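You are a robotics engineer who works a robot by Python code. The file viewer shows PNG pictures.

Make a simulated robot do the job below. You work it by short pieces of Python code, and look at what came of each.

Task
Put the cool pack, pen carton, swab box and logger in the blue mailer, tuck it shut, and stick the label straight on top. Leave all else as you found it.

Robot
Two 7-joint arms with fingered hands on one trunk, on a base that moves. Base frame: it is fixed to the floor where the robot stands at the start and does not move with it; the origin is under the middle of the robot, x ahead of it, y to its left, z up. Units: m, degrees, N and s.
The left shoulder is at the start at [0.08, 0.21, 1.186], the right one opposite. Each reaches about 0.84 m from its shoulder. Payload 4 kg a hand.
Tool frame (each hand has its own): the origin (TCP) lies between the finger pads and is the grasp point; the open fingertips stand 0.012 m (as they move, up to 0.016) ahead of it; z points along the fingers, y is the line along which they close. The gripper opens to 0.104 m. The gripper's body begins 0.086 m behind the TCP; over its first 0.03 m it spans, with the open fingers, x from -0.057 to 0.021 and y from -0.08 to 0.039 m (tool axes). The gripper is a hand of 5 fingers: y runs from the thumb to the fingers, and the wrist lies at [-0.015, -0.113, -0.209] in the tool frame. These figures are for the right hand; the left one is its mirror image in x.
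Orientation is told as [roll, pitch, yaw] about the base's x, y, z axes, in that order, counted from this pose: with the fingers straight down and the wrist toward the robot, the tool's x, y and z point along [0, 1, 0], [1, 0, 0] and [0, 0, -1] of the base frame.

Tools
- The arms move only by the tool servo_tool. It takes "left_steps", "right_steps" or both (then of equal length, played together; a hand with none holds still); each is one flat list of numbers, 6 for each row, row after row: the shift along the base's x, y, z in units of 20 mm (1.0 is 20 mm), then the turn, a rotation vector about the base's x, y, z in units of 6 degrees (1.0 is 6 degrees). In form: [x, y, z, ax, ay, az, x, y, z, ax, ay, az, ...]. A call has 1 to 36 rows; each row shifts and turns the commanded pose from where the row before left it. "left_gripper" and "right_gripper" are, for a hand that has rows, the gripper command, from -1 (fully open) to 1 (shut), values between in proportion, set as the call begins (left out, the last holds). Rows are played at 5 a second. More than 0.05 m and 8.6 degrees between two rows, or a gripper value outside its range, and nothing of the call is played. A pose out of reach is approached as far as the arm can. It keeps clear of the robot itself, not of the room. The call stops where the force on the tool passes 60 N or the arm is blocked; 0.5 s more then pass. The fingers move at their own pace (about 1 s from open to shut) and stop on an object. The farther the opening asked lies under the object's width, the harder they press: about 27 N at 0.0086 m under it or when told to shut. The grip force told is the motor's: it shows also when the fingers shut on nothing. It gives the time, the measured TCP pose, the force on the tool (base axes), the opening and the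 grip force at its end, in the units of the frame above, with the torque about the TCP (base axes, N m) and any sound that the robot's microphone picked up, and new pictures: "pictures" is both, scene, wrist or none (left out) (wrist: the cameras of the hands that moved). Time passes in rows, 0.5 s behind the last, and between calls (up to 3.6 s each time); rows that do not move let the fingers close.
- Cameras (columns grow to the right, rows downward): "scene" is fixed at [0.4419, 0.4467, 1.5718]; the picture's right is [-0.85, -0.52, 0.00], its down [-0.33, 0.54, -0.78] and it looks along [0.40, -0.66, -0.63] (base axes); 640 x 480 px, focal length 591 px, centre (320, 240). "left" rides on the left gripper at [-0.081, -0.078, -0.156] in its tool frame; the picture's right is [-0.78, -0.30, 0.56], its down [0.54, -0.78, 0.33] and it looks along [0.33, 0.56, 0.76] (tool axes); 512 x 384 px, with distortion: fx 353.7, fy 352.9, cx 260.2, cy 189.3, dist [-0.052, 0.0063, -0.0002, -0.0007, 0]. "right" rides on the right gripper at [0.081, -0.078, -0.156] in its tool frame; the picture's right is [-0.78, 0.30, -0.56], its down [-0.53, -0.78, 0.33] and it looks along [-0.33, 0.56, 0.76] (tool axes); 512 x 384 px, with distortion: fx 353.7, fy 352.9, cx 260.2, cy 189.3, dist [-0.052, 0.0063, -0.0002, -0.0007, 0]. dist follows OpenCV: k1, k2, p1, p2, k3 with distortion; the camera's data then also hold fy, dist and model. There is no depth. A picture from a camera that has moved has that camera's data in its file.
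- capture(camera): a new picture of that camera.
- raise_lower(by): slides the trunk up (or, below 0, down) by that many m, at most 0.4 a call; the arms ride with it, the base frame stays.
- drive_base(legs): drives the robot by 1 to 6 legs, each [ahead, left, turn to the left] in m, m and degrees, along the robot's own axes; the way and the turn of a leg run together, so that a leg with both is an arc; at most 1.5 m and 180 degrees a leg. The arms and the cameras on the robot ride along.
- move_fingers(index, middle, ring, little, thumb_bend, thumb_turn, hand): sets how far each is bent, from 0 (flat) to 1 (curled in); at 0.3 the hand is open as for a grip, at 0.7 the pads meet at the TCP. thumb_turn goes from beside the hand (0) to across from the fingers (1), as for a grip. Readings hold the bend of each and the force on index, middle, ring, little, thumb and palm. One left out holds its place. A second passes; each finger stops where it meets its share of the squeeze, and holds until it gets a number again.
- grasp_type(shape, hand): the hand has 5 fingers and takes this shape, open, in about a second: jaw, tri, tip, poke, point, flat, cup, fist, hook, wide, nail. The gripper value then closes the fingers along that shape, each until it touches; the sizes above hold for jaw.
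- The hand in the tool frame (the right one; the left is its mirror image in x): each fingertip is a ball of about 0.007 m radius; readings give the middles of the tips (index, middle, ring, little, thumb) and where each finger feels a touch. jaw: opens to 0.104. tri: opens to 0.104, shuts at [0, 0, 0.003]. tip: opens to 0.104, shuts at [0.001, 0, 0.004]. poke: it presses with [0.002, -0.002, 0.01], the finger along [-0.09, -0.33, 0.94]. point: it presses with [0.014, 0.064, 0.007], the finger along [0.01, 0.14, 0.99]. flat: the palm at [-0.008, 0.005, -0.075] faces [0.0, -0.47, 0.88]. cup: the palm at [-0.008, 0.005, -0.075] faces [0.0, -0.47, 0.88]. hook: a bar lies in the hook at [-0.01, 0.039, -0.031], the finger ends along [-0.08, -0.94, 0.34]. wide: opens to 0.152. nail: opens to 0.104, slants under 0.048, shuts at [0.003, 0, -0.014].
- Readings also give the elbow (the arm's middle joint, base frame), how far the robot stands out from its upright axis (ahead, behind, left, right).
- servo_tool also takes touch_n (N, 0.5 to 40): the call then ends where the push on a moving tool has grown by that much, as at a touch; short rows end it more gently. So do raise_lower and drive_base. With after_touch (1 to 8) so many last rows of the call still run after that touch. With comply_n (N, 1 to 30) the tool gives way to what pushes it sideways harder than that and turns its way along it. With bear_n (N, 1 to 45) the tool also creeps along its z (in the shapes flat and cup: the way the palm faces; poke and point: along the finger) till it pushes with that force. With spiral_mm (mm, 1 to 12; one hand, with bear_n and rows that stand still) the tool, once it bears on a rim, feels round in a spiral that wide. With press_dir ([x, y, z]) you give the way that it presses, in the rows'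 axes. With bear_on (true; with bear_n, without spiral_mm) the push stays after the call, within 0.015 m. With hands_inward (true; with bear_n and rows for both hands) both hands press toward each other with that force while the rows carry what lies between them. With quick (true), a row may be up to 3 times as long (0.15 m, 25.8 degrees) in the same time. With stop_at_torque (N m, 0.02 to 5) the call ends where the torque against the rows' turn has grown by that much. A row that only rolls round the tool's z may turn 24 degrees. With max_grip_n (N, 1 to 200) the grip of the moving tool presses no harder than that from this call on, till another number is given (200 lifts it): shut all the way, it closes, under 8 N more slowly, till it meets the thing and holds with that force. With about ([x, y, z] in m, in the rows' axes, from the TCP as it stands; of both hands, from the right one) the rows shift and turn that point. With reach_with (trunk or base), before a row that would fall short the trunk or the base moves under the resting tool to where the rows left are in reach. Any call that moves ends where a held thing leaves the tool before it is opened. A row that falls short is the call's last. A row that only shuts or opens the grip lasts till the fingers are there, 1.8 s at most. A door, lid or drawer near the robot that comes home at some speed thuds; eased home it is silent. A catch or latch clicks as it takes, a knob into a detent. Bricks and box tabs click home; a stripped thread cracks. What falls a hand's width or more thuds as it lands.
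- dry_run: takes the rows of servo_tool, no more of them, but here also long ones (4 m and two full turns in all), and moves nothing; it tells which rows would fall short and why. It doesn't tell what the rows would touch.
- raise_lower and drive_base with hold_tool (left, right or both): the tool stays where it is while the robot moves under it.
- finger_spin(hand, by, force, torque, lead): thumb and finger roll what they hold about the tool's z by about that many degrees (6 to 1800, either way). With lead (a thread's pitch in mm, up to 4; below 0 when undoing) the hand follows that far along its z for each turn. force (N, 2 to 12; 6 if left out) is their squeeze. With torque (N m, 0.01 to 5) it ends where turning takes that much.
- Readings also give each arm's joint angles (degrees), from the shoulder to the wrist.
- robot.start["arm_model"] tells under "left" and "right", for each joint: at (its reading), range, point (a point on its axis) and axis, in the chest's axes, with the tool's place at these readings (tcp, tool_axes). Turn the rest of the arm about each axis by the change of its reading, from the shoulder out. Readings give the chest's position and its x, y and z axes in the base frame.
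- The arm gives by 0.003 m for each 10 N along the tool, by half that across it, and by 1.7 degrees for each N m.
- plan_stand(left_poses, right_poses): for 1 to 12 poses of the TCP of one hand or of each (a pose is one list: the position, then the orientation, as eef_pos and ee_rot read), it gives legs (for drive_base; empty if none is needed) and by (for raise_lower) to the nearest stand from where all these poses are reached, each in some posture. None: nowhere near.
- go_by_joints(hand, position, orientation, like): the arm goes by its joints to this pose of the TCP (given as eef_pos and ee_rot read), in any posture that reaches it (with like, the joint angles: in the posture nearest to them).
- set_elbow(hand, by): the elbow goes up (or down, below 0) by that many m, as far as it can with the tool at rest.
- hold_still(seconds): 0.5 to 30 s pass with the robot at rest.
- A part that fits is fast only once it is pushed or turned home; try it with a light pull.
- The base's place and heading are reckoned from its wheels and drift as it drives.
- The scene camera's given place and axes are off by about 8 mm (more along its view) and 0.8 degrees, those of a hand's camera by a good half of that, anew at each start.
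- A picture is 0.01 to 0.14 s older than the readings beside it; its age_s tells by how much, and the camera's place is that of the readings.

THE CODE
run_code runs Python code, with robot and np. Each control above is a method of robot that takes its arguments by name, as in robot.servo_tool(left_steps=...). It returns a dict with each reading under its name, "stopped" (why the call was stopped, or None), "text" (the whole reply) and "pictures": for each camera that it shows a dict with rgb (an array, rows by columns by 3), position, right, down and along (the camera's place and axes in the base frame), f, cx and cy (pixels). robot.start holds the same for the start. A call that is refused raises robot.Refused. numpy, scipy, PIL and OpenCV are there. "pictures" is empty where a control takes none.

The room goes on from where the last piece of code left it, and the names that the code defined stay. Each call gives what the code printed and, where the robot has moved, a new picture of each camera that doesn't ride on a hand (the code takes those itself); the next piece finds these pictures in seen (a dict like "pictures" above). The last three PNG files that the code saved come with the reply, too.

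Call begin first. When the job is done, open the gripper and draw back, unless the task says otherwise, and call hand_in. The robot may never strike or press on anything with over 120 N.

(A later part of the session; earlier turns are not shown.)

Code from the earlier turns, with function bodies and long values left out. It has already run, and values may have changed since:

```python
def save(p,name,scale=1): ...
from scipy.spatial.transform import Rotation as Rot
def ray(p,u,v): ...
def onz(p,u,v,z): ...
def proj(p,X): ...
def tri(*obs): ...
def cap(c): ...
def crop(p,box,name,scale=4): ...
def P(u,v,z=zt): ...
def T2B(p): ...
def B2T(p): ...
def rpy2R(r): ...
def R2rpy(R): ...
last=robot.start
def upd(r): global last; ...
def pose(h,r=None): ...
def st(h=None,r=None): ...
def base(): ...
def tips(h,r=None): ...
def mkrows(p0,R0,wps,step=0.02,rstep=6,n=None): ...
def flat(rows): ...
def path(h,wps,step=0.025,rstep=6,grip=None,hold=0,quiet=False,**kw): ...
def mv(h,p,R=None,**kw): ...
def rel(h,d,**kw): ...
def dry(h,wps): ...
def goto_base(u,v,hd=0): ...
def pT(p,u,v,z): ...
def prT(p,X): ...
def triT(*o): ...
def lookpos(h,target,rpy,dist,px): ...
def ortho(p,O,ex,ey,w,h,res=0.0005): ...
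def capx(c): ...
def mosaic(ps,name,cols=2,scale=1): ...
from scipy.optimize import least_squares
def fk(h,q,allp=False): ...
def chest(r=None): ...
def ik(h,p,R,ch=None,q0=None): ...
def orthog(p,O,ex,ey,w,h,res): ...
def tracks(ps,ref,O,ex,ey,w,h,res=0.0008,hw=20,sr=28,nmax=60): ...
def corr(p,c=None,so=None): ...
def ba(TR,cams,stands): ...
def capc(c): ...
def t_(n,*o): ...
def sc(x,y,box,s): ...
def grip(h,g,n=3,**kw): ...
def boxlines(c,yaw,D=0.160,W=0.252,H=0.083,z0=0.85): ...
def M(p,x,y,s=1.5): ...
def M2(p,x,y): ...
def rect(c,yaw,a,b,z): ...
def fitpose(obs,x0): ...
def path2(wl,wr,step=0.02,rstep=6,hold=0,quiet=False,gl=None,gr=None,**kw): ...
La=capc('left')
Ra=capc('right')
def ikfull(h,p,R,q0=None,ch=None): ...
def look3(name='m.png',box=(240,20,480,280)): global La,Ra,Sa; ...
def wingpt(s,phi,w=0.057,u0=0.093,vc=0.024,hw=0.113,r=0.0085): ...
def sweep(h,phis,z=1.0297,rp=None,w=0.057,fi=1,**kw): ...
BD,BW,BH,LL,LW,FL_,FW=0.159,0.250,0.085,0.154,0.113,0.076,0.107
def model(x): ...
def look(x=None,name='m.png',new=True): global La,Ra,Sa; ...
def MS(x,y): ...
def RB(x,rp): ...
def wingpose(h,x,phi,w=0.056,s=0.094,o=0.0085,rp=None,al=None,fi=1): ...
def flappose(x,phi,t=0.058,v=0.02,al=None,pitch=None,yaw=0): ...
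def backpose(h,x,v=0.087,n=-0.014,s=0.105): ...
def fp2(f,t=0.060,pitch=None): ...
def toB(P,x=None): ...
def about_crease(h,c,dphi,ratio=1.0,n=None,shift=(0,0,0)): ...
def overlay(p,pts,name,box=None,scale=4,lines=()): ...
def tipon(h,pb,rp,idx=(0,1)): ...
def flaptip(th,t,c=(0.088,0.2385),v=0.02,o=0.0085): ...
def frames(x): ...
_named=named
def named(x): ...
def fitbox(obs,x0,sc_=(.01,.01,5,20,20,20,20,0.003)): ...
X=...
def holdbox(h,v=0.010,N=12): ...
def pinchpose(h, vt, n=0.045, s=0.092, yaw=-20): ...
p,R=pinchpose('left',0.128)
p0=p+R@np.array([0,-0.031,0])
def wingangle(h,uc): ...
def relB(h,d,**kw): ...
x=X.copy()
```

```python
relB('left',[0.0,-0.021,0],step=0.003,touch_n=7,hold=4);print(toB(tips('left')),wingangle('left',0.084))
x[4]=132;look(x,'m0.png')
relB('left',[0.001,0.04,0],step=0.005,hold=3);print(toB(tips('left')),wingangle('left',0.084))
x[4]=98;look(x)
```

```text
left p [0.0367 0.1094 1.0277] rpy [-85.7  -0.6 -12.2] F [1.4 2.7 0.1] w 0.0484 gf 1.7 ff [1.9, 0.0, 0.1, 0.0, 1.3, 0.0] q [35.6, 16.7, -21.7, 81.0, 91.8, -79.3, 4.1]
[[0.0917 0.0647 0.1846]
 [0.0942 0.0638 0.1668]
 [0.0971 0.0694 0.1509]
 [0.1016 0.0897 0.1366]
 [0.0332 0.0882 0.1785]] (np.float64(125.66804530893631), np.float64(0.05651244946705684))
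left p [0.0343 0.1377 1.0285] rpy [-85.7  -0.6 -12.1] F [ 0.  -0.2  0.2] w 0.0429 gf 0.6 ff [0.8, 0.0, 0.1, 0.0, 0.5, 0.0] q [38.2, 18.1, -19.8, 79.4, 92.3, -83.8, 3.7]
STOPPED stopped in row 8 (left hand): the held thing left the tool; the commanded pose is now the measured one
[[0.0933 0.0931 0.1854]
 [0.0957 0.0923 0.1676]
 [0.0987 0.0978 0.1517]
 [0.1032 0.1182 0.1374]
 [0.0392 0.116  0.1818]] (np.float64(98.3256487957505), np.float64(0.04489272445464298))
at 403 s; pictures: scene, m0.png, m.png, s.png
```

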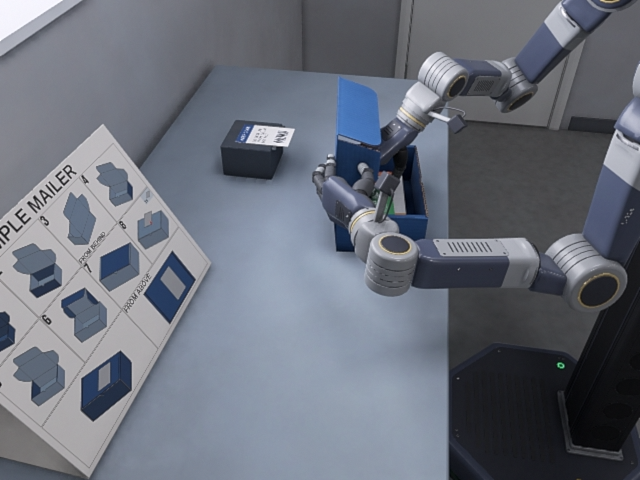

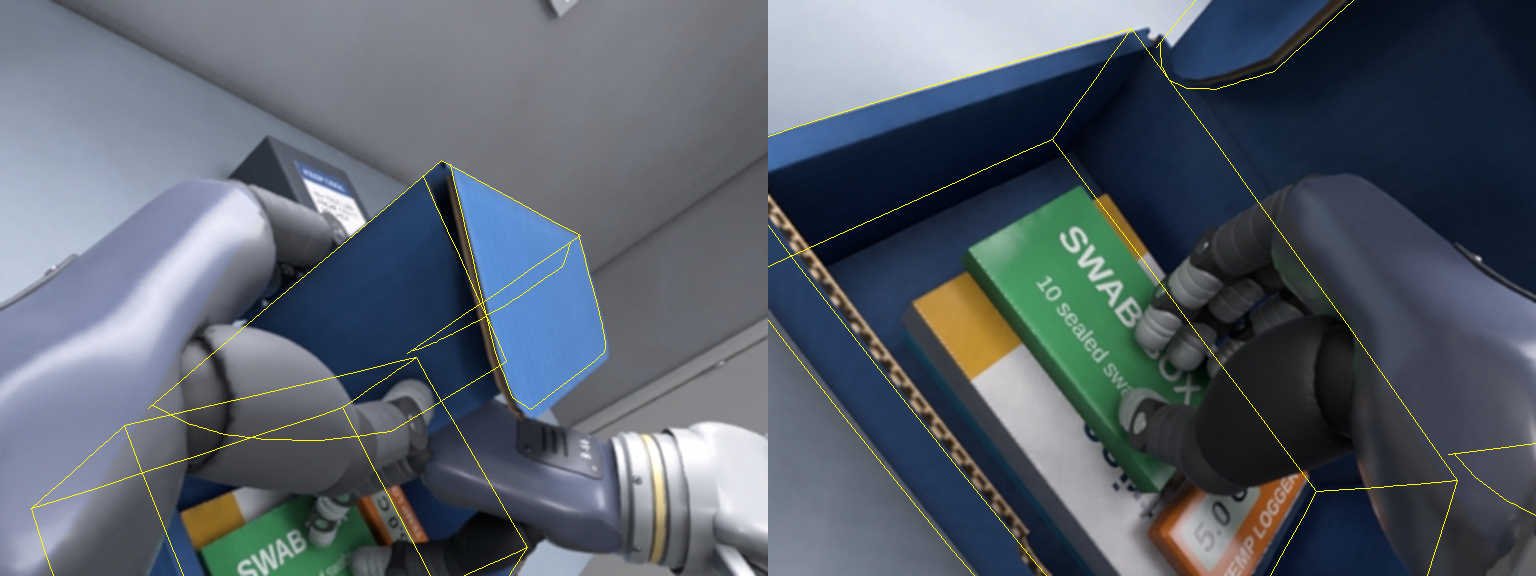

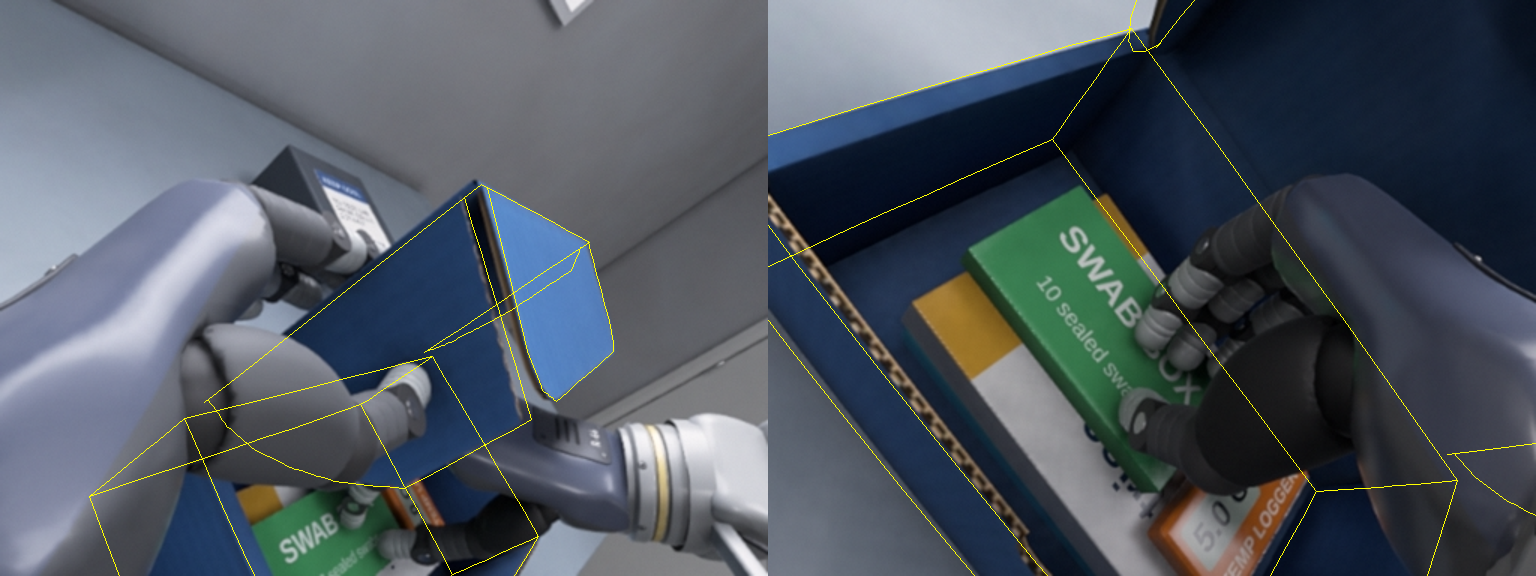

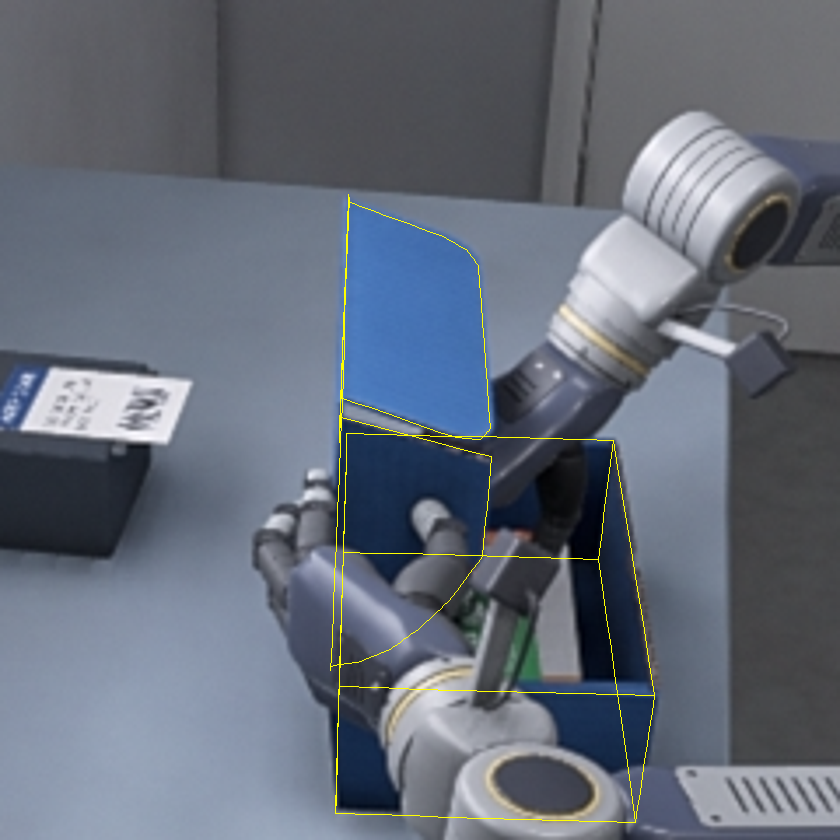

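```python
relB('left',[0.0,-0.028,0],step=0.004,touch_n=7,hold=1,max_grip_n=20);print(wingangle('left',0.086))
upd(robot.move_fingers(hand='left',thumb_bend=0.76));print(toB(tips('left'))[4],wingangle('left',0.086))
for k in range(5):
    if wingangle('left',0.086)[0]>133.5: break
    relB('left',[0.0,-0.004,0],step=0.002,touch_n=7,hold=2,quiet=True);print(toB(tips('left'))[4],wingangle('left',0.086),last['left_finger forces'])
x[4]=135;look(x,'m0.png')
upd(robot.move_fingers(hand='left',thumb_bend=0.45));upd(robot.hold_still(seconds=0.6))
relB('left',[0.002,0.035,0],step=0.005,hold=3);print(toB(tips('left')))
x[4]=98;look(x)
```

```text
left p [0.0385 0.1105 1.0277] rpy [-85.7  -0.6 -12.2] F [ 0.5  2.6 -0.6] w 0.044 gf 1.4 ff [0.8, 0.0, 0.1, 0.1, 1.6, 0.0] q [34.9, 17.1, -20.9, 80.6, 91.7, -79.4, 4.2]
(np.float64(126.34007145018518), np.float64(0.05103236799398579))
[0.0339 0.0898 0.1804] (np.float64(123.57523633240679), np.float64(0.056985101061896894))
[0.0355 0.0858 0.1796] (np.float64(127.78606952252724), np.float64(0.057367826116376794)) [1.0, 0.1, 0.0, 0.1, 1.3, 0.0]
[0.0356 0.0811 0.1786] (np.float64(131.5314801709413), np.float64(0.05964279273326715)) [0.7, 0.0, 0.0, 0.1, 1.5, 0.1]
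[0.0356 0.0773 0.1788] (np.float64(134.2093752294393), np.float64(0.0617519823302158)) [1.0, 0.1, 0.0, 0.1, 1.6, 0.0]
left p [0.0373 0.1305 1.0285] rpy [-85.7  -0.5 -12.2] F [-0.6 -0.5  1.4] w 0.0771 gf 1.7 ff [1.6, 0.0, 0.0, 0.1, 1.6, 0.1] q [36.7, 18.3, -19.4, 79.2, 92.0, -82.7, 3.8]
[[0.0967 0.0851 0.185 ]
 [0.0977 0.0846 0.1675]
 [0.1006 0.0902 0.1516]
 [0.1051 0.1105 0.1373]
 [0.0111 0.1189 0.1771]]
at 412 s; pictures: scene, m0.png, m.png, s.png
```

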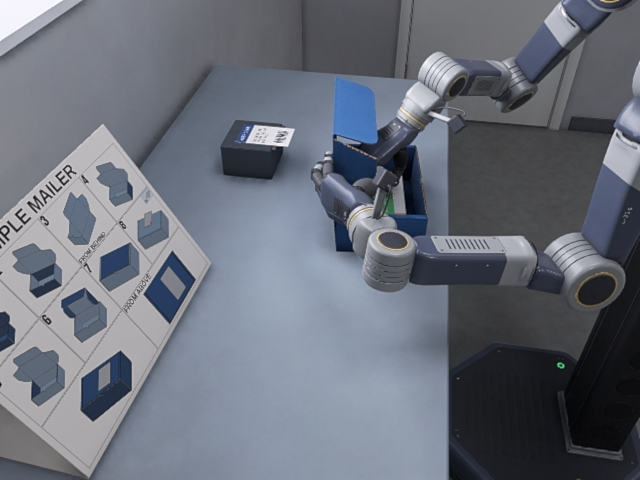

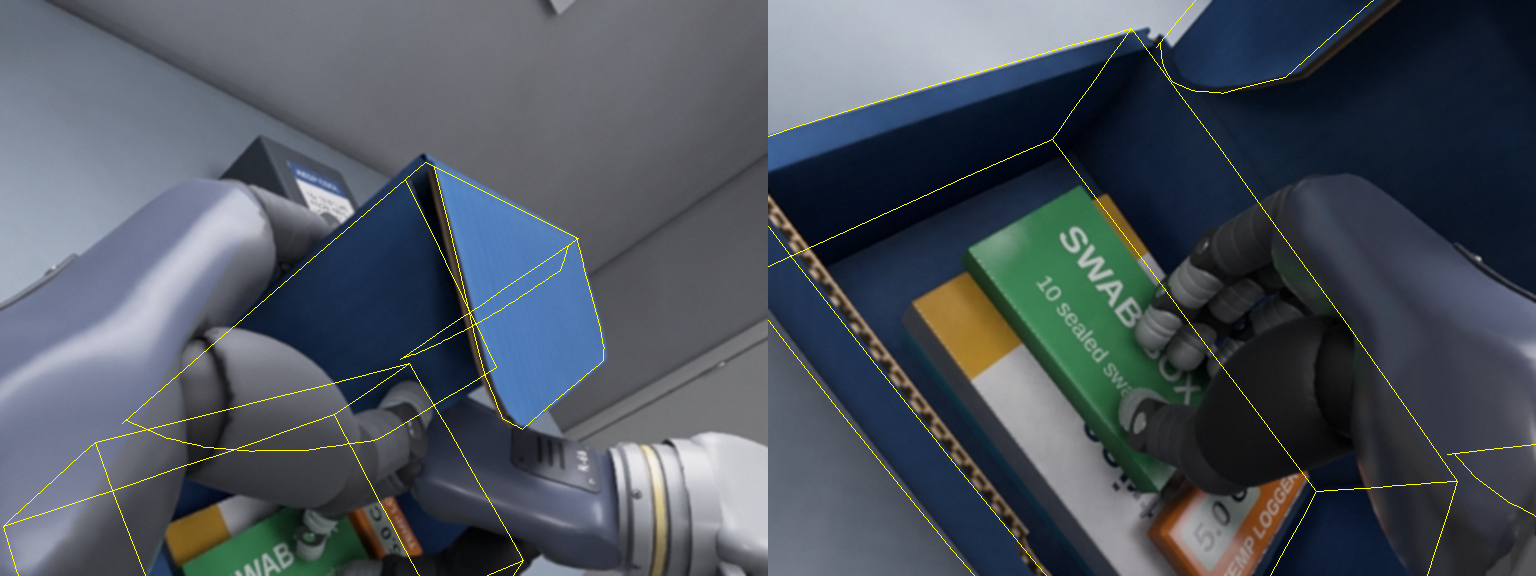

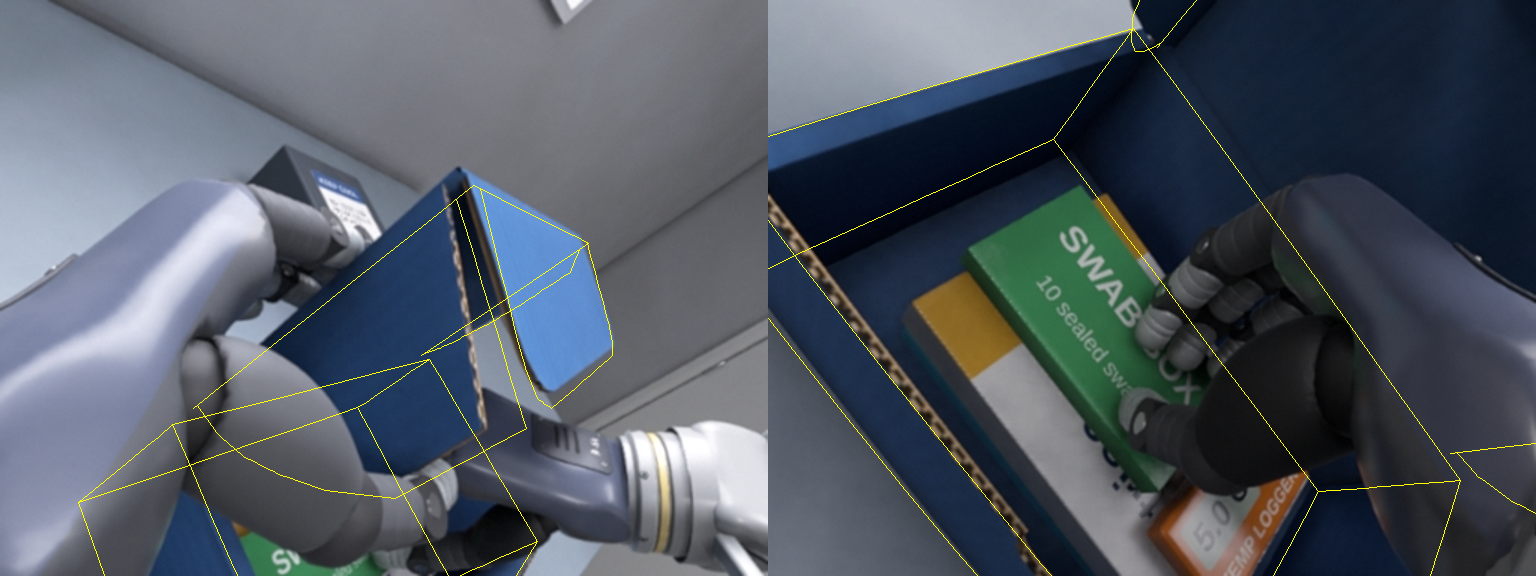

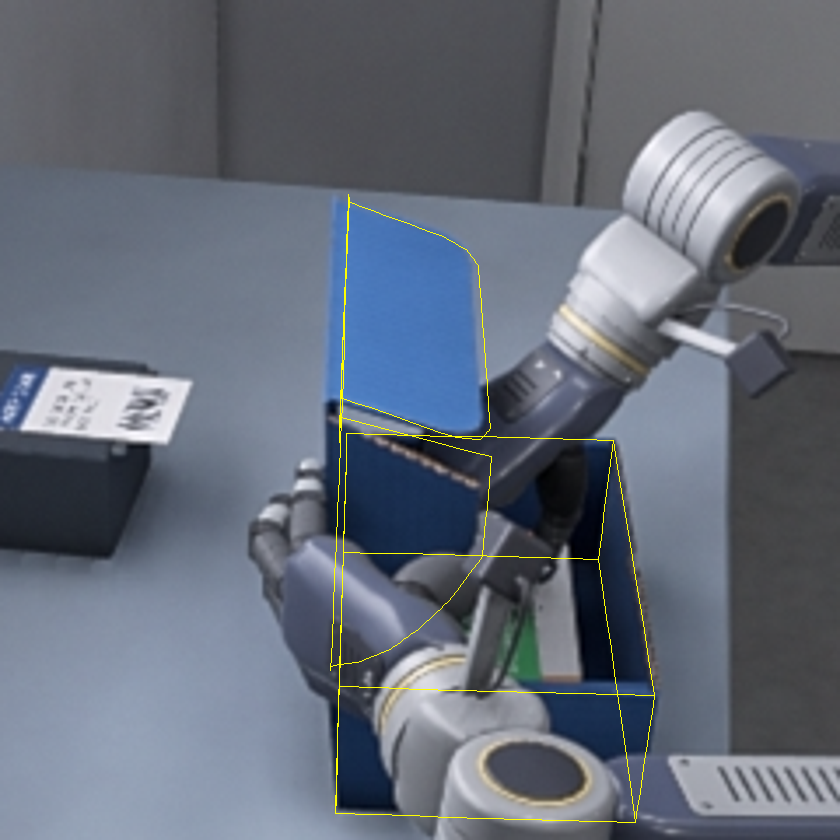

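```python
upd(robot.move_fingers(hand='left',thumb_bend=0.2));upd(robot.hold_still(seconds=1));st('left');print(toB(tips('left')))
x[3]=-1.5;look(x)
```

```text
left p [0.0371 0.1309 1.0281] rpy [-85.7  -0.6 -12.2] F [ 0.2 -0.2  0.5] w 0.1115 gf 0.0 ff [0.6, 0.1, 0.0, 0.0, 0.1, 0.0] q [36.7, 18.2, -19.4, 79.2, 92.1, -82.8, 3.7]
[[ 0.0976  0.0844  0.1851]
 [ 0.0975  0.0851  0.1672]
 [ 0.1005  0.0906  0.1513]
 [ 0.105   0.1109  0.137 ]
 [-0.0184  0.1331  0.171 ]]
at 414 s; pictures: scene, m.png, s.png
```

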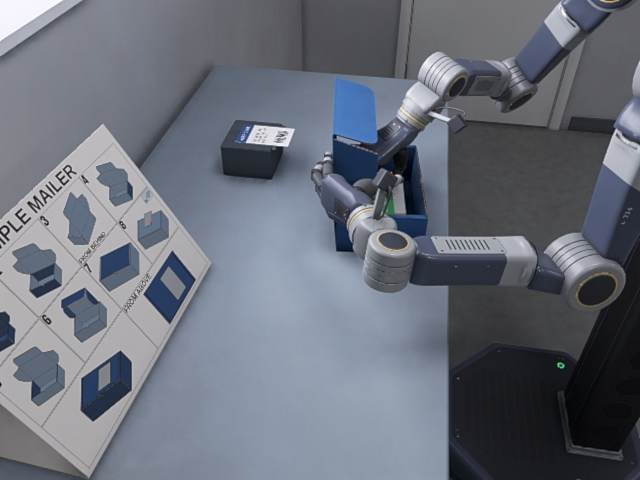

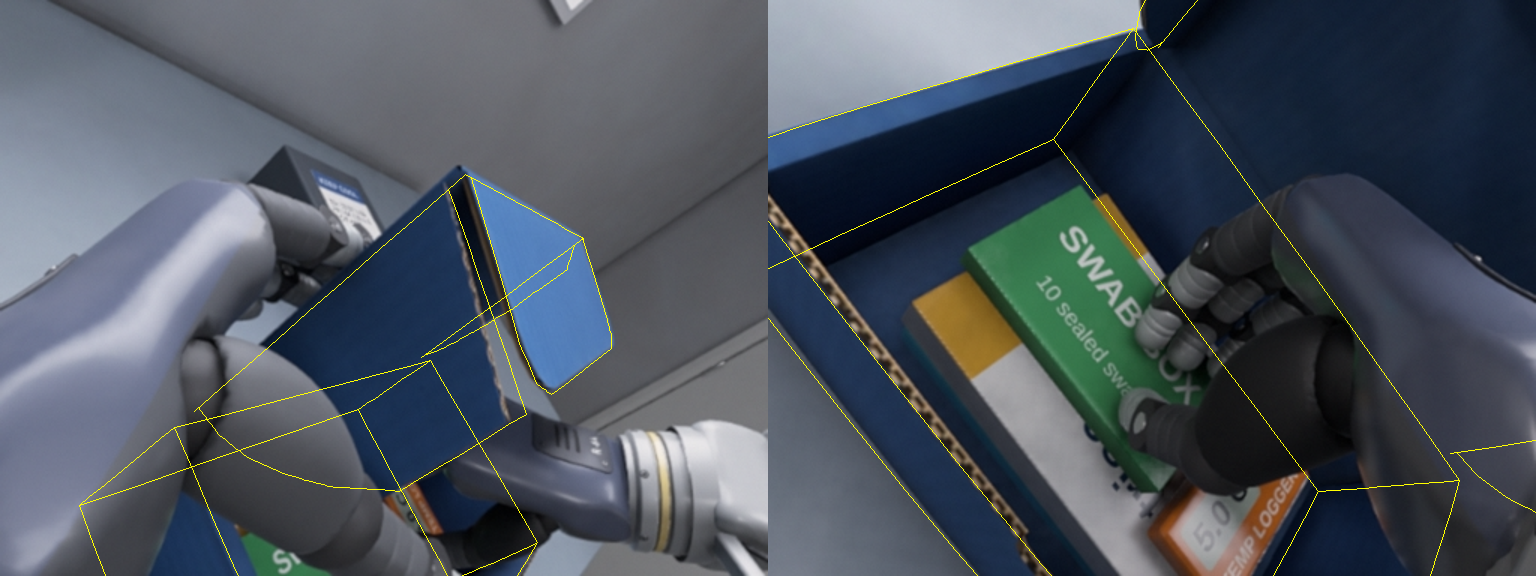

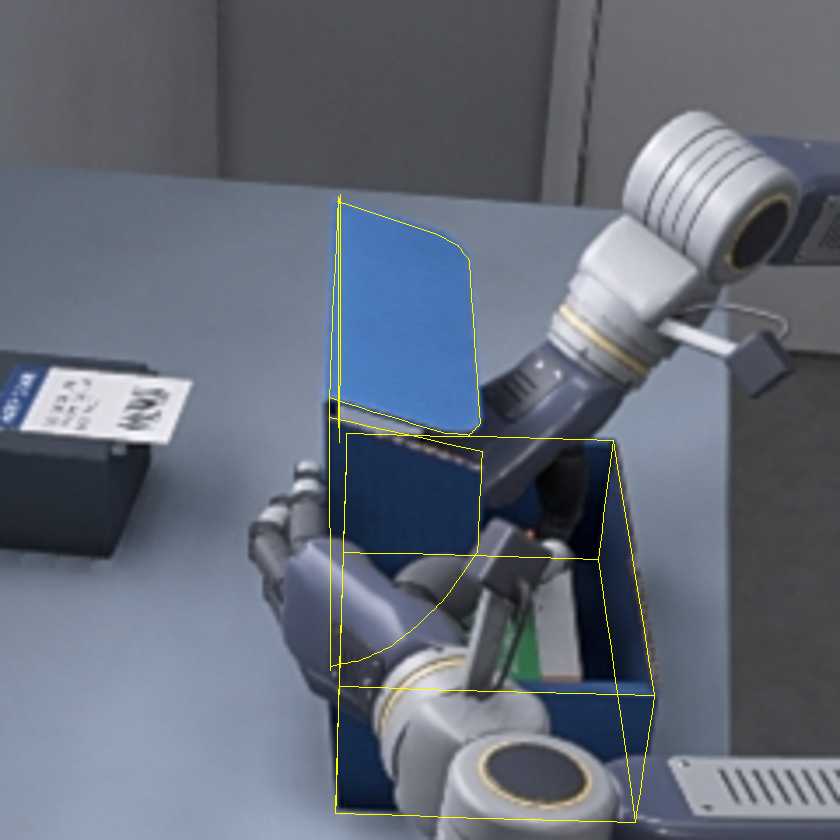

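```python
def overfold(h,target,uc=0.088):
    sd=1 if h=='left' else -1
    t=toB(tips(h))[4];relB(h,[0,sd*0.090-t[1],0],step=0.004,touch_n=8,hold=2,quiet=True);print(toB(tips(h))[4],wingangle(h,uc))
    for k in range(6):
        if wingangle(h,uc)[0]>target or wingangle(h,uc)[1]>0.067: break
        relB(h,[0.0005,-0.004*sd,0],step=0.002,touch_n=7,hold=2,quiet=True);print(toB(tips(h))[4],wingangle(h,uc),last[h+'_finger forces'])
def backout(h,vt=0.128):
    sd=1 if h=='left' else -1
    for k in range(5):
        t=toB(tips(h))[4]
        if sd*t[1]>vt-0.003: break
        relB(h,[0,sd*vt-t[1],0],step=0.005,hold=2,quiet=True)
    print(toB(tips(h)),last[h+'_finger forces'])
relB('left',[-0.002,0.022,0],step=0.005,quiet=True)
upd(robot.move_fingers(hand='left',thumb_bend=0.76));upd(robot.hold_still(seconds=0.8));print(toB(tips('left')))
overfold('left',135)
backout('left')
look(x)
```

```text
[[0.0958 0.107  0.1846]
 [0.0957 0.1076 0.1667]
 [0.0987 0.1131 0.1508]
 [0.1032 0.1335 0.1365]
 [0.0441 0.1302 0.1828]]
[0.0298 0.0939 0.1977] (np.float64(117.07628631306224), np.float64(0.061236220602106296))
[0.0295 0.0907 0.1985] (np.float64(119.57670731536304), np.float64(0.0626123648357591)) [0.7, 0.1, 0.1, 0.0, 0.8, 0.0]
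[0.0287 0.0846 0.1968] (np.float64(123.86208700335911), np.float64(0.06577333635508378)) [0.8, 0.1, 0.1, 0.0, 0.9, 0.1]
[0.0303 0.0825 0.197 ] (np.float64(126.23849078993477), np.float64(0.06522270771179321)) [0.5, 0.1, 0.1, 0.0, 1.1, 0.0]
[0.0307 0.0771 0.1998] (np.float64(130.1536784000777), np.float64(0.06761869027592528)) [0.8, 0.0, 0.1, 0.0, 1.1, 0.0]
left p [0.0391 0.1242 1.0282] rpy [-85.7  -0.6 -12.1] F [-0.4  1.4 -0.4] w 0.0516 gf 0.7 ff [0.9, 0.1, 0.0, 0.0, 0.6, 0.0] q [35.1, 17.7, -18.7, 79.8, 91.6, -81.8, 4.0]
STOPPED stopped in row 7 (left hand): the held thing left the tool; the commanded pose is now the measured one
left p [0.0376 0.1287 1.0292] rpy [-85.7  -0.6 -12.2] F [ 1.   0.8 -0.3] w 0.0479 gf 1.3 ff [0.7, 0.1, 0.1, 0.0, 0.6, 0.0] q [35.5, 17.9, -18.3, 79.6, 91.6, -82.6, 4.0]
STOPPED stopped in row 3 (left hand): the held thing left the tool; the commanded pose is now the measured one
left p [0.0369 0.1305 1.0285] rpy [-85.7  -0.6 -12.2] F [-0.5  0.5 -0.9] w 0.0473 gf 0.3 ff [0.8, 0.0, 0.0, 0.1, 0.6, 0.1] q [35.8, 18.0, -18.0, 79.6, 91.6, -83.3, 4.0]
STOPPED stopped in row 3 (left hand): the held thing left the tool; the commanded pose is now the measured one
left p [0.0348 0.1346 1.0307] rpy [-85.7  -0.6 -12.2] F [ 0.4  1.9 -0.1] w 0.0452 gf 1.1 ff [0.6, 0.0, 0.0, 0.1, 0.4, 0.0] q [36.1, 18.1, -17.7, 79.6, 91.6, -83.8, 4.1]
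STOPPED stopped in row 3 (left hand): the held thing left the tool; the commanded pose is now the measured one
left p [0.0357 0.1402 1.0299] rpy [-85.7  -0.6 -12.2] F [1.1 0.8 0.6] w 0.0365 gf 0.2 ff [0.5, 0.0, 0.0, 0.0, 0.0, 0.1] q [36.5, 18.3, -17.3, 79.2, 91.7, -84.6, 3.9]
STOPPED stopped in row 3 (left hand): the held thing left the tool; the commanded pose is now the measured one
[[0.0975 0.0938 0.1869]
 [0.0974 0.0944 0.169 ]
 [0.1004 0.1    0.1531]
 [0.105  0.1195 0.1387]
 [0.0522 0.1172 0.198 ]] [0.5, 0.0, 0.0, 0.0, 0.0, 0.1]
at 431 s; pictures: scene, m.png, s.png
```

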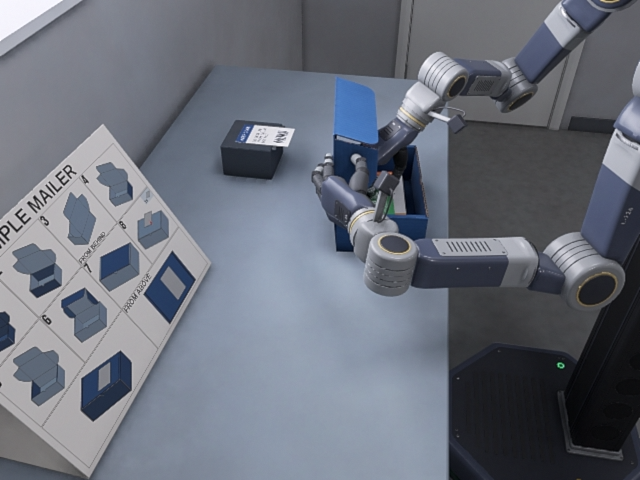

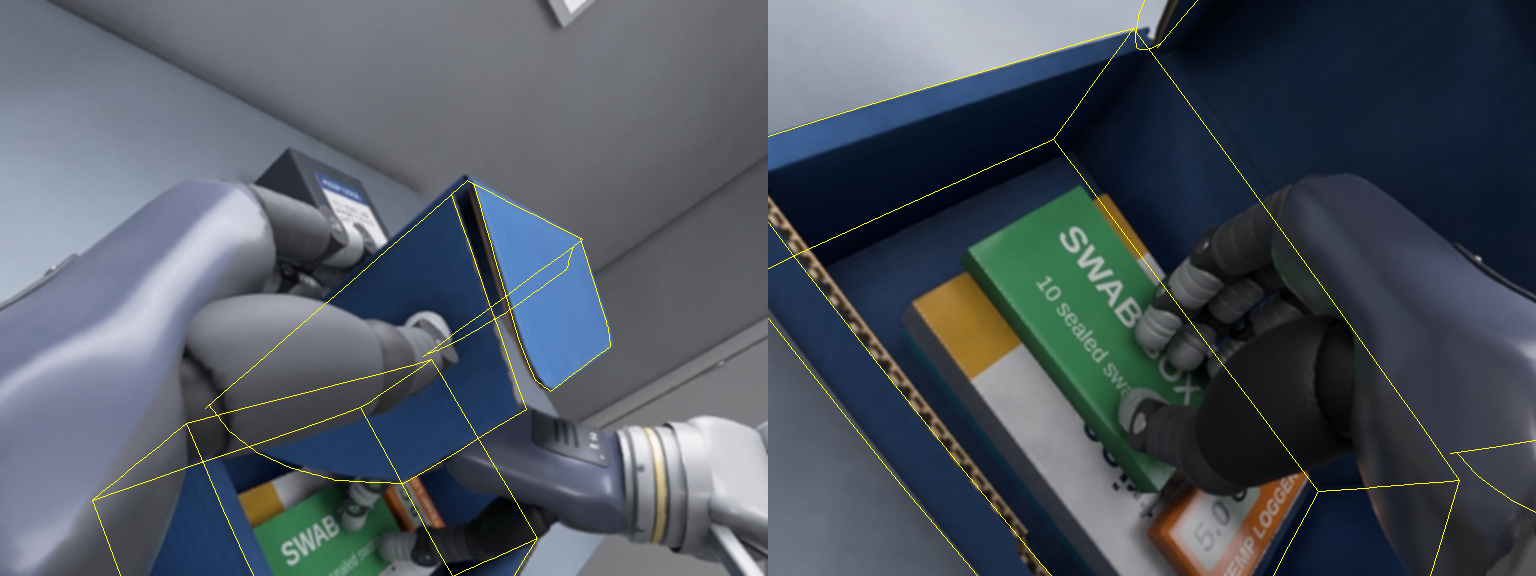

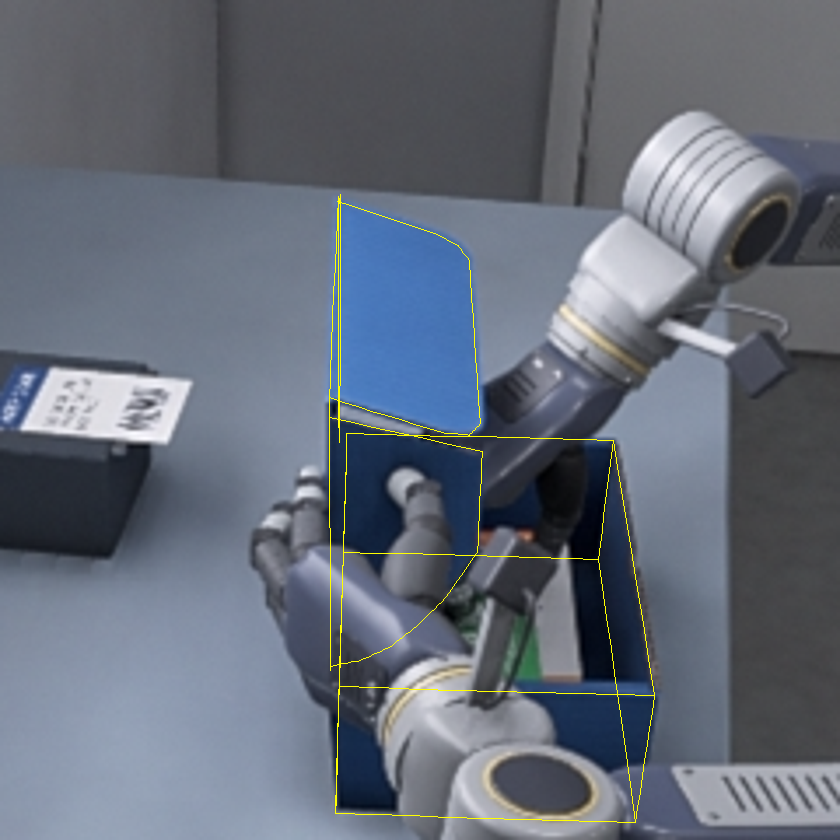

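```python
relB('left',[0.003,0.06,0],step=0.008,grip=-0.3,quiet=True) if False else None
for k in range(3):
    t=toB(tips('left'))[0]
    if t[1]>0.15: break
    relB('left',[0.002,0.16-t[1],0],step=0.008,quiet=True)
upd(robot.grasp_type(shape='jaw',hand='left'))
mv('left',[-0.08,0.25,1.07],[-18,-22,-28],quiet=True)
def unhold(h):
    sd=1 if h=='right' else -1;Bx=frames(X)[0]
    rel(h,[0,0,0.012],step=0.004,quiet=True)
    path(h,[(Bx(-0.035,0.01,0.115),None),(Bx(-0.065,0.01-0.03*sd,0.15),RB(X,[0,-8,25*sd]))],step=0.012,quiet=True)
unhold('right')
mv('right',[-0.07,-0.2,1.07],[15,-22,32],hold=1,grip=-1)
look(None)
```

```text
right p [-0.0674 -0.199   1.069 ] rpy [ 14.7 -22.   32. ] F [-0.3 -0.5  0.7] w 0.098 gf 0.1 ff [0.0, 0.1, 0.1, 0.1, 0.0, 0.1] q [89.2, 25.6, -57.7, 123.6, 78.1, -90.2, -22.0]
at 444 s; pictures: scene, m.png, s.png
```

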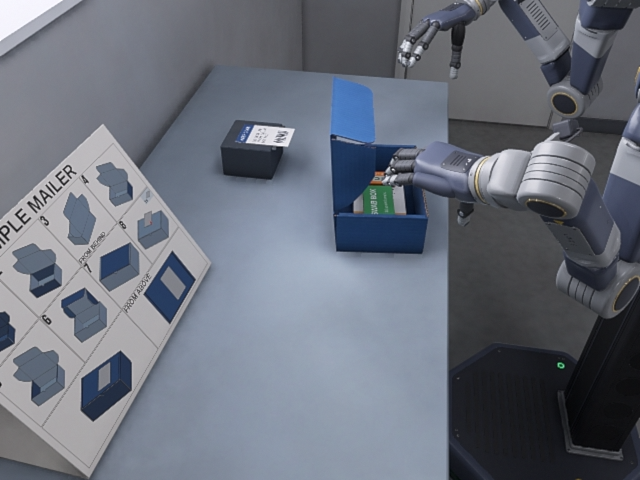

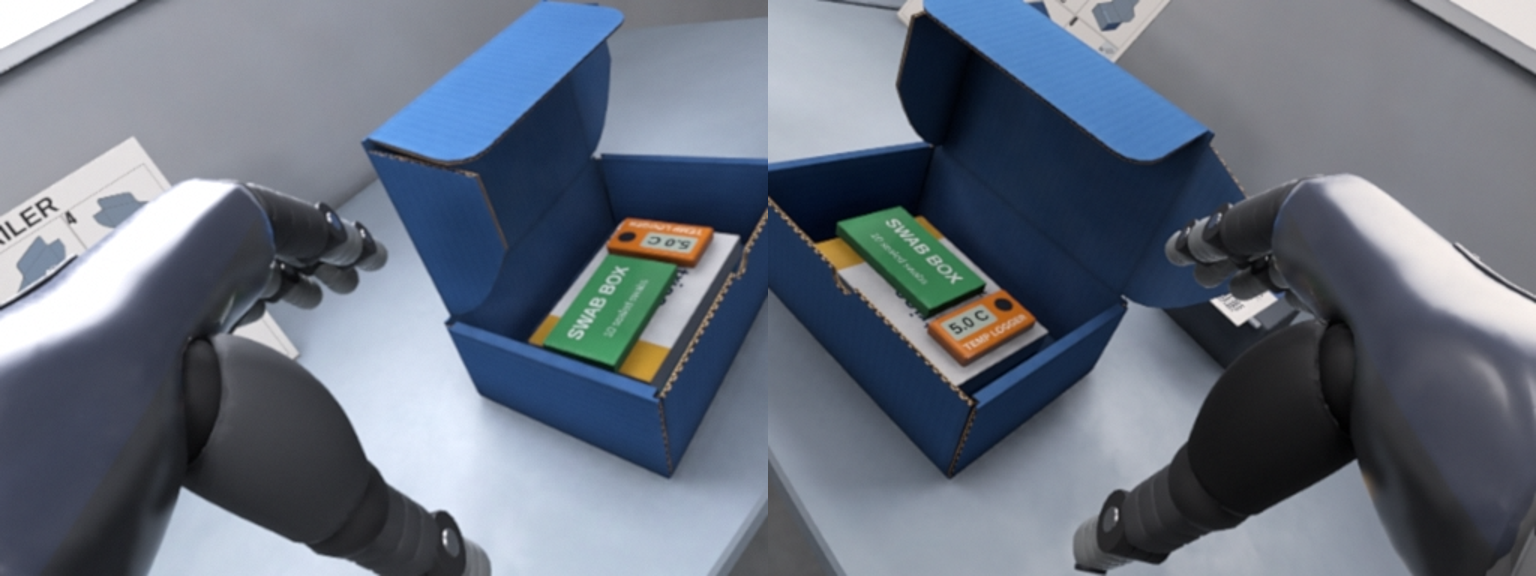

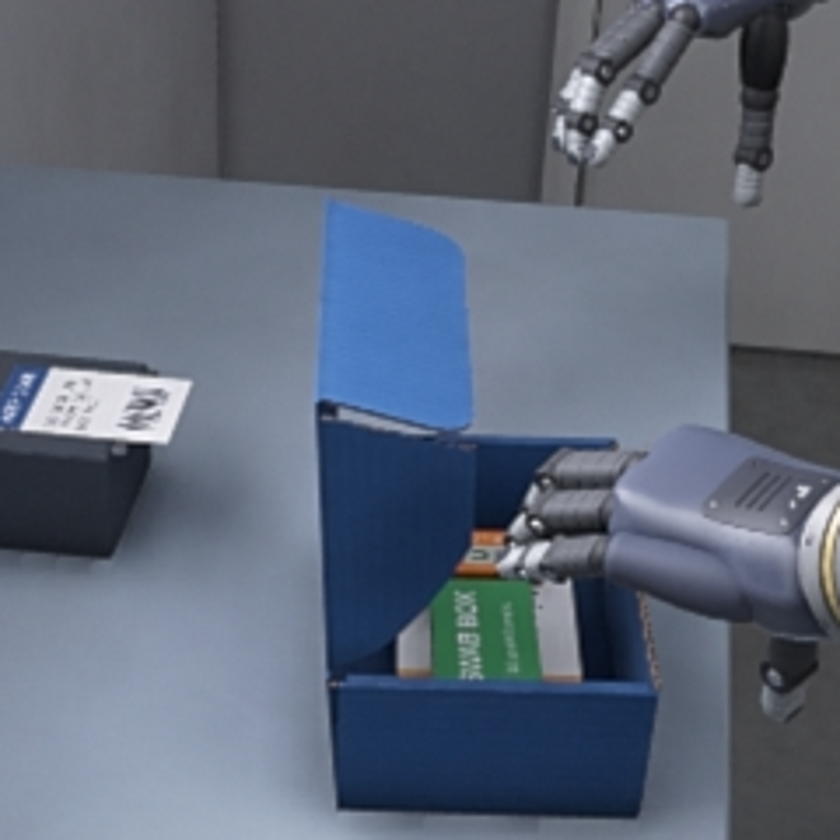

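```python
X=fitbox([('BLb',MS(337,808)),('FLb',MS(637,819)),('lidL',MS(318,402)),('lidR',MS(330,199)),('hingeL',MS(333,680)),('wingL',MS(475,448)),('lidL',M(La,364,141)),('lidR',M(La,543,2)),('wingL',M(La,479,175)),('wingbL',M(La,507,249)),('BLb',M(La,481,394)),('FLb',M(La,670,478)),('hingeR',M(La,594,158)),('flapL',M(La,465,160)),('lidR',M(Ra,1212,133)),('FRb',M(Ra,950,478)),('BRb',M(Ra,1090,371)),('hingeL',M(Ra,936,145)),('hingeR',M(Ra,1122,296)),('flapR',M(Ra,1145,162)),('wingbL',M(Ra,897,88)),('wingL',M(Ra,912,16))],[0.009,0.0175,8,-3,97,0,110,0.005])
X[5]=0
Bx,Ld,Wg,Fp=frames(X)
path('left',[(Bx(-0.09,0.08,0.17),RB(X,[0,-10,-25]))],quiet=True,grip=0.6,max_grip_n=20)
holdbox('left',v=0.018)
upd(robot.move_fingers(hand='right',thumb_turn=0.0,thumb_bend=0.2));upd(robot.hold_still(seconds=1))
p,R=wingpose('right',X,0,o=0.022,s=0.088)
print(ikfull('right',p,R),ikfull('right',*wingpose('right',X,110,s=0.088)))
path('right',[([-0.02,-0.28,1.07],RB(X,[55,-15,10])),(p+[0.01,-0.075,0],R)],quiet=True)
mv('right',p,R,step=0.012,hold=1,touch_n=3);print(toB(tips('right')))
look(X)
```

```text
fit [  0.0102   0.0155   8.5023  -3.764   99.6491   0.     109.2625   0.0055] res [-0.1  0.9 -0.4 -0.3 -0.   0.1 -1.7 -1.1 -0.1 -3.3 -0.7 -2.  -0.9  0.9  1.2 -2.4 -1.5 -2.4  1.1  0.3 -0.5  2.3  0.2  1.7 -2.   0.9 -0.7 -0.   0.   0.3  4.2
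  3.   2.3  1.3  1.8  3.1 -0.7  0.5 -5.3 -0.2 -1.9  1.7 -1.   0.2]
left p [0.0031 0.032  0.9131] rpy [  0.1  -0.1 -16.6] F [-0.2  0.6  0.3] w 0.0188 gf 0.1 ff [0.0, 0.0, 0.0, 0.1, 0.0, 0.0] q [13.0, 17.2, -48.6, 104.8, -0.5, -81.2, 22.0]
STOPPED stopped in row 8 (left hand): the force on the tool changed by as much as was asked; the commanded pose now lies on the row's line, as far along as the tool got
left p [0.0032 0.0323 0.9105] rpy [  0.1  -0.4 -16.6] F [ 0.1 -0.2 10.8] w 0.0212 gf 0.1 ff [1.2, 1.1, 0.1, 0.1, 8.3, 0.1] q [13.0, 17.0, -48.5, 104.4, -0.4, -80.7, 21.9]
[[ 0.008   0.0049  0.0562]
 [ 0.0158  0.0206  0.0567]
 [ 0.0237  0.0354  0.0601]
 [ 0.032   0.048   0.0728]
 [-0.0214  0.0254  0.0574]]
(array([ 53.,  35., -49.,  69., 107., -70.,   1.]), 0.0, 'elbow', array([-0.29 , -0.336,  1.012]), 'wrist', array([ 0.007, -0.37 ,  1.048])) (array([ 71.,  16., -61.,  93.,  94., -72.,   9.]), 0.0, 'elbow', array([-0.367, -0.272,  0.975]), 'wrist', array([-0.078, -0.311,  1.049]))
right p [ 0.0873 -0.1453  1.0338] rpy [82.1  0.   8.3] F [ 0.5 -0.1  0.5] w 0.1386 gf 0.1 ff [0.0, 0.0, 0.0, 0.1, 0.1, 0.0] q [54.3, 34.6, -50.4, 70.4, 107.9, -69.6, 1.5]
[[ 0.1105 -0.167   0.1891]
 [ 0.1117 -0.1681  0.172 ]
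 [ 0.1128 -0.1743  0.1559]
 [ 0.1087 -0.1961  0.1435]
 [ 0.003  -0.2122  0.2891]]
at 466 s; pictures: scene, m.png, s.png
```

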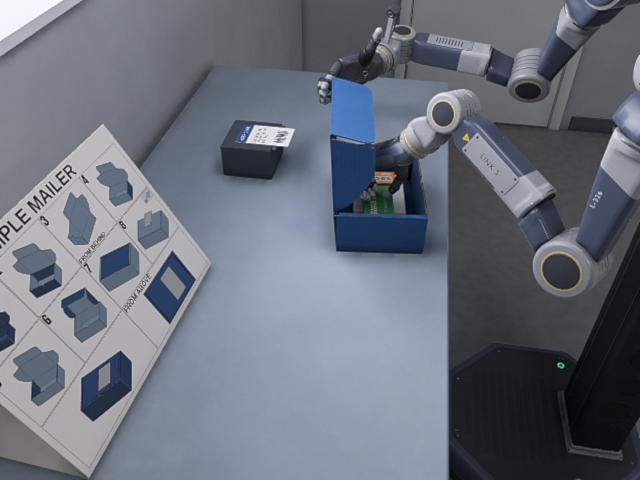

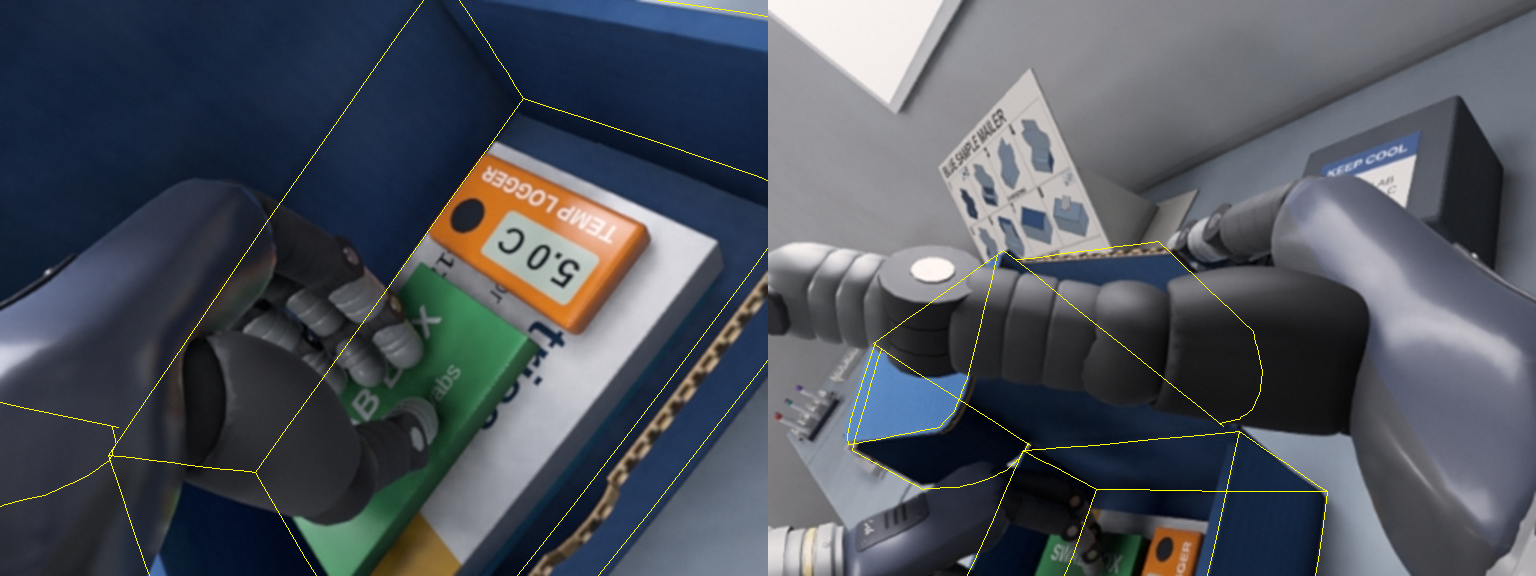

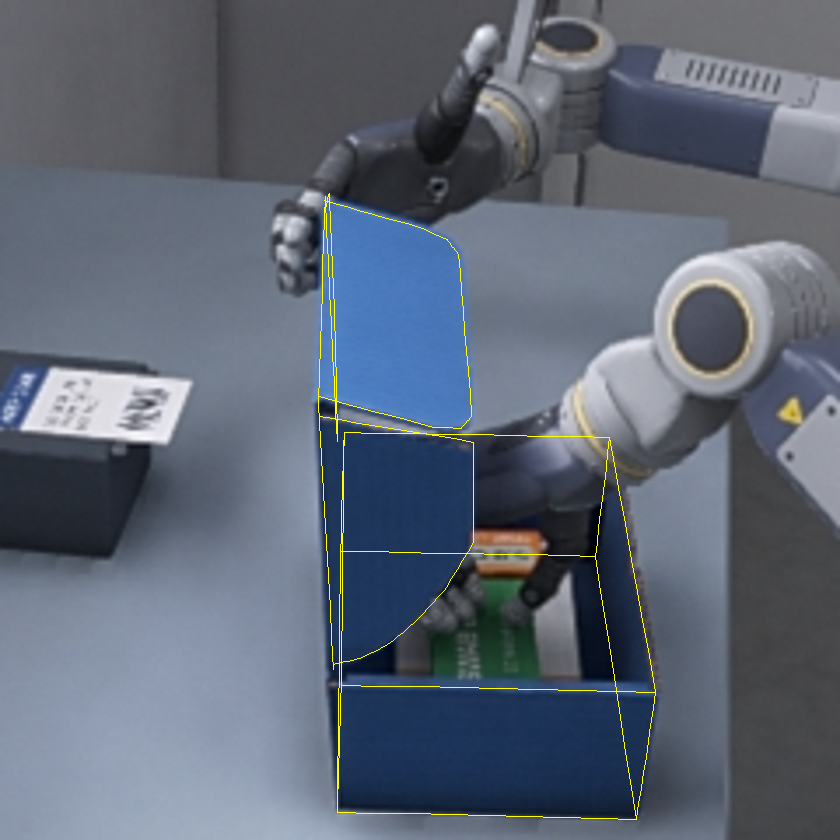

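```python
w=[wingpose('right',X,f,s=0.082,al=-3.8+np.interp(f,[0,30,55,90,105],[0,6,7,3,2])) for f in range(0,106,5)]
path('right',w,step=0.006,hold=4);st('left');print(toB(tips('right')))
x=X.copy();x[5]=105;x[3]=-2;look(x)
```

```text
right p [-0.0017 -0.0978  1.0316] rpy [81.7  0.1  8.6] F [ 0.2 -1.6 -0.1] w 0.1479 gf 0.7 ff [0.0, 1.6, 0.0, 0.1, 0.1, 0.0] q [71.1, 13.9, -57.1, 93.4, 92.1, -75.8, 7.9]
left p [0.0028 0.0314 0.9108] rpy [  0.   -0.8 -16.7] F [-0.2  0.1 12.3] w 0.0208 gf 0.9 ff [3.7, 2.3, 0.0, 0.1, 5.4, 0.0] q [13.2, 16.4, -48.6, 104.5, -1.0, -79.8, 21.7]
[[ 0.027  -0.1051  0.1871]
 [ 0.0324 -0.1079  0.1701]
 [ 0.0318 -0.114   0.1537]
 [ 0.0284 -0.1358  0.1413]
 [-0.0641 -0.1778  0.3002]]
at 473 s; pictures: scene, m.png, s.png
```

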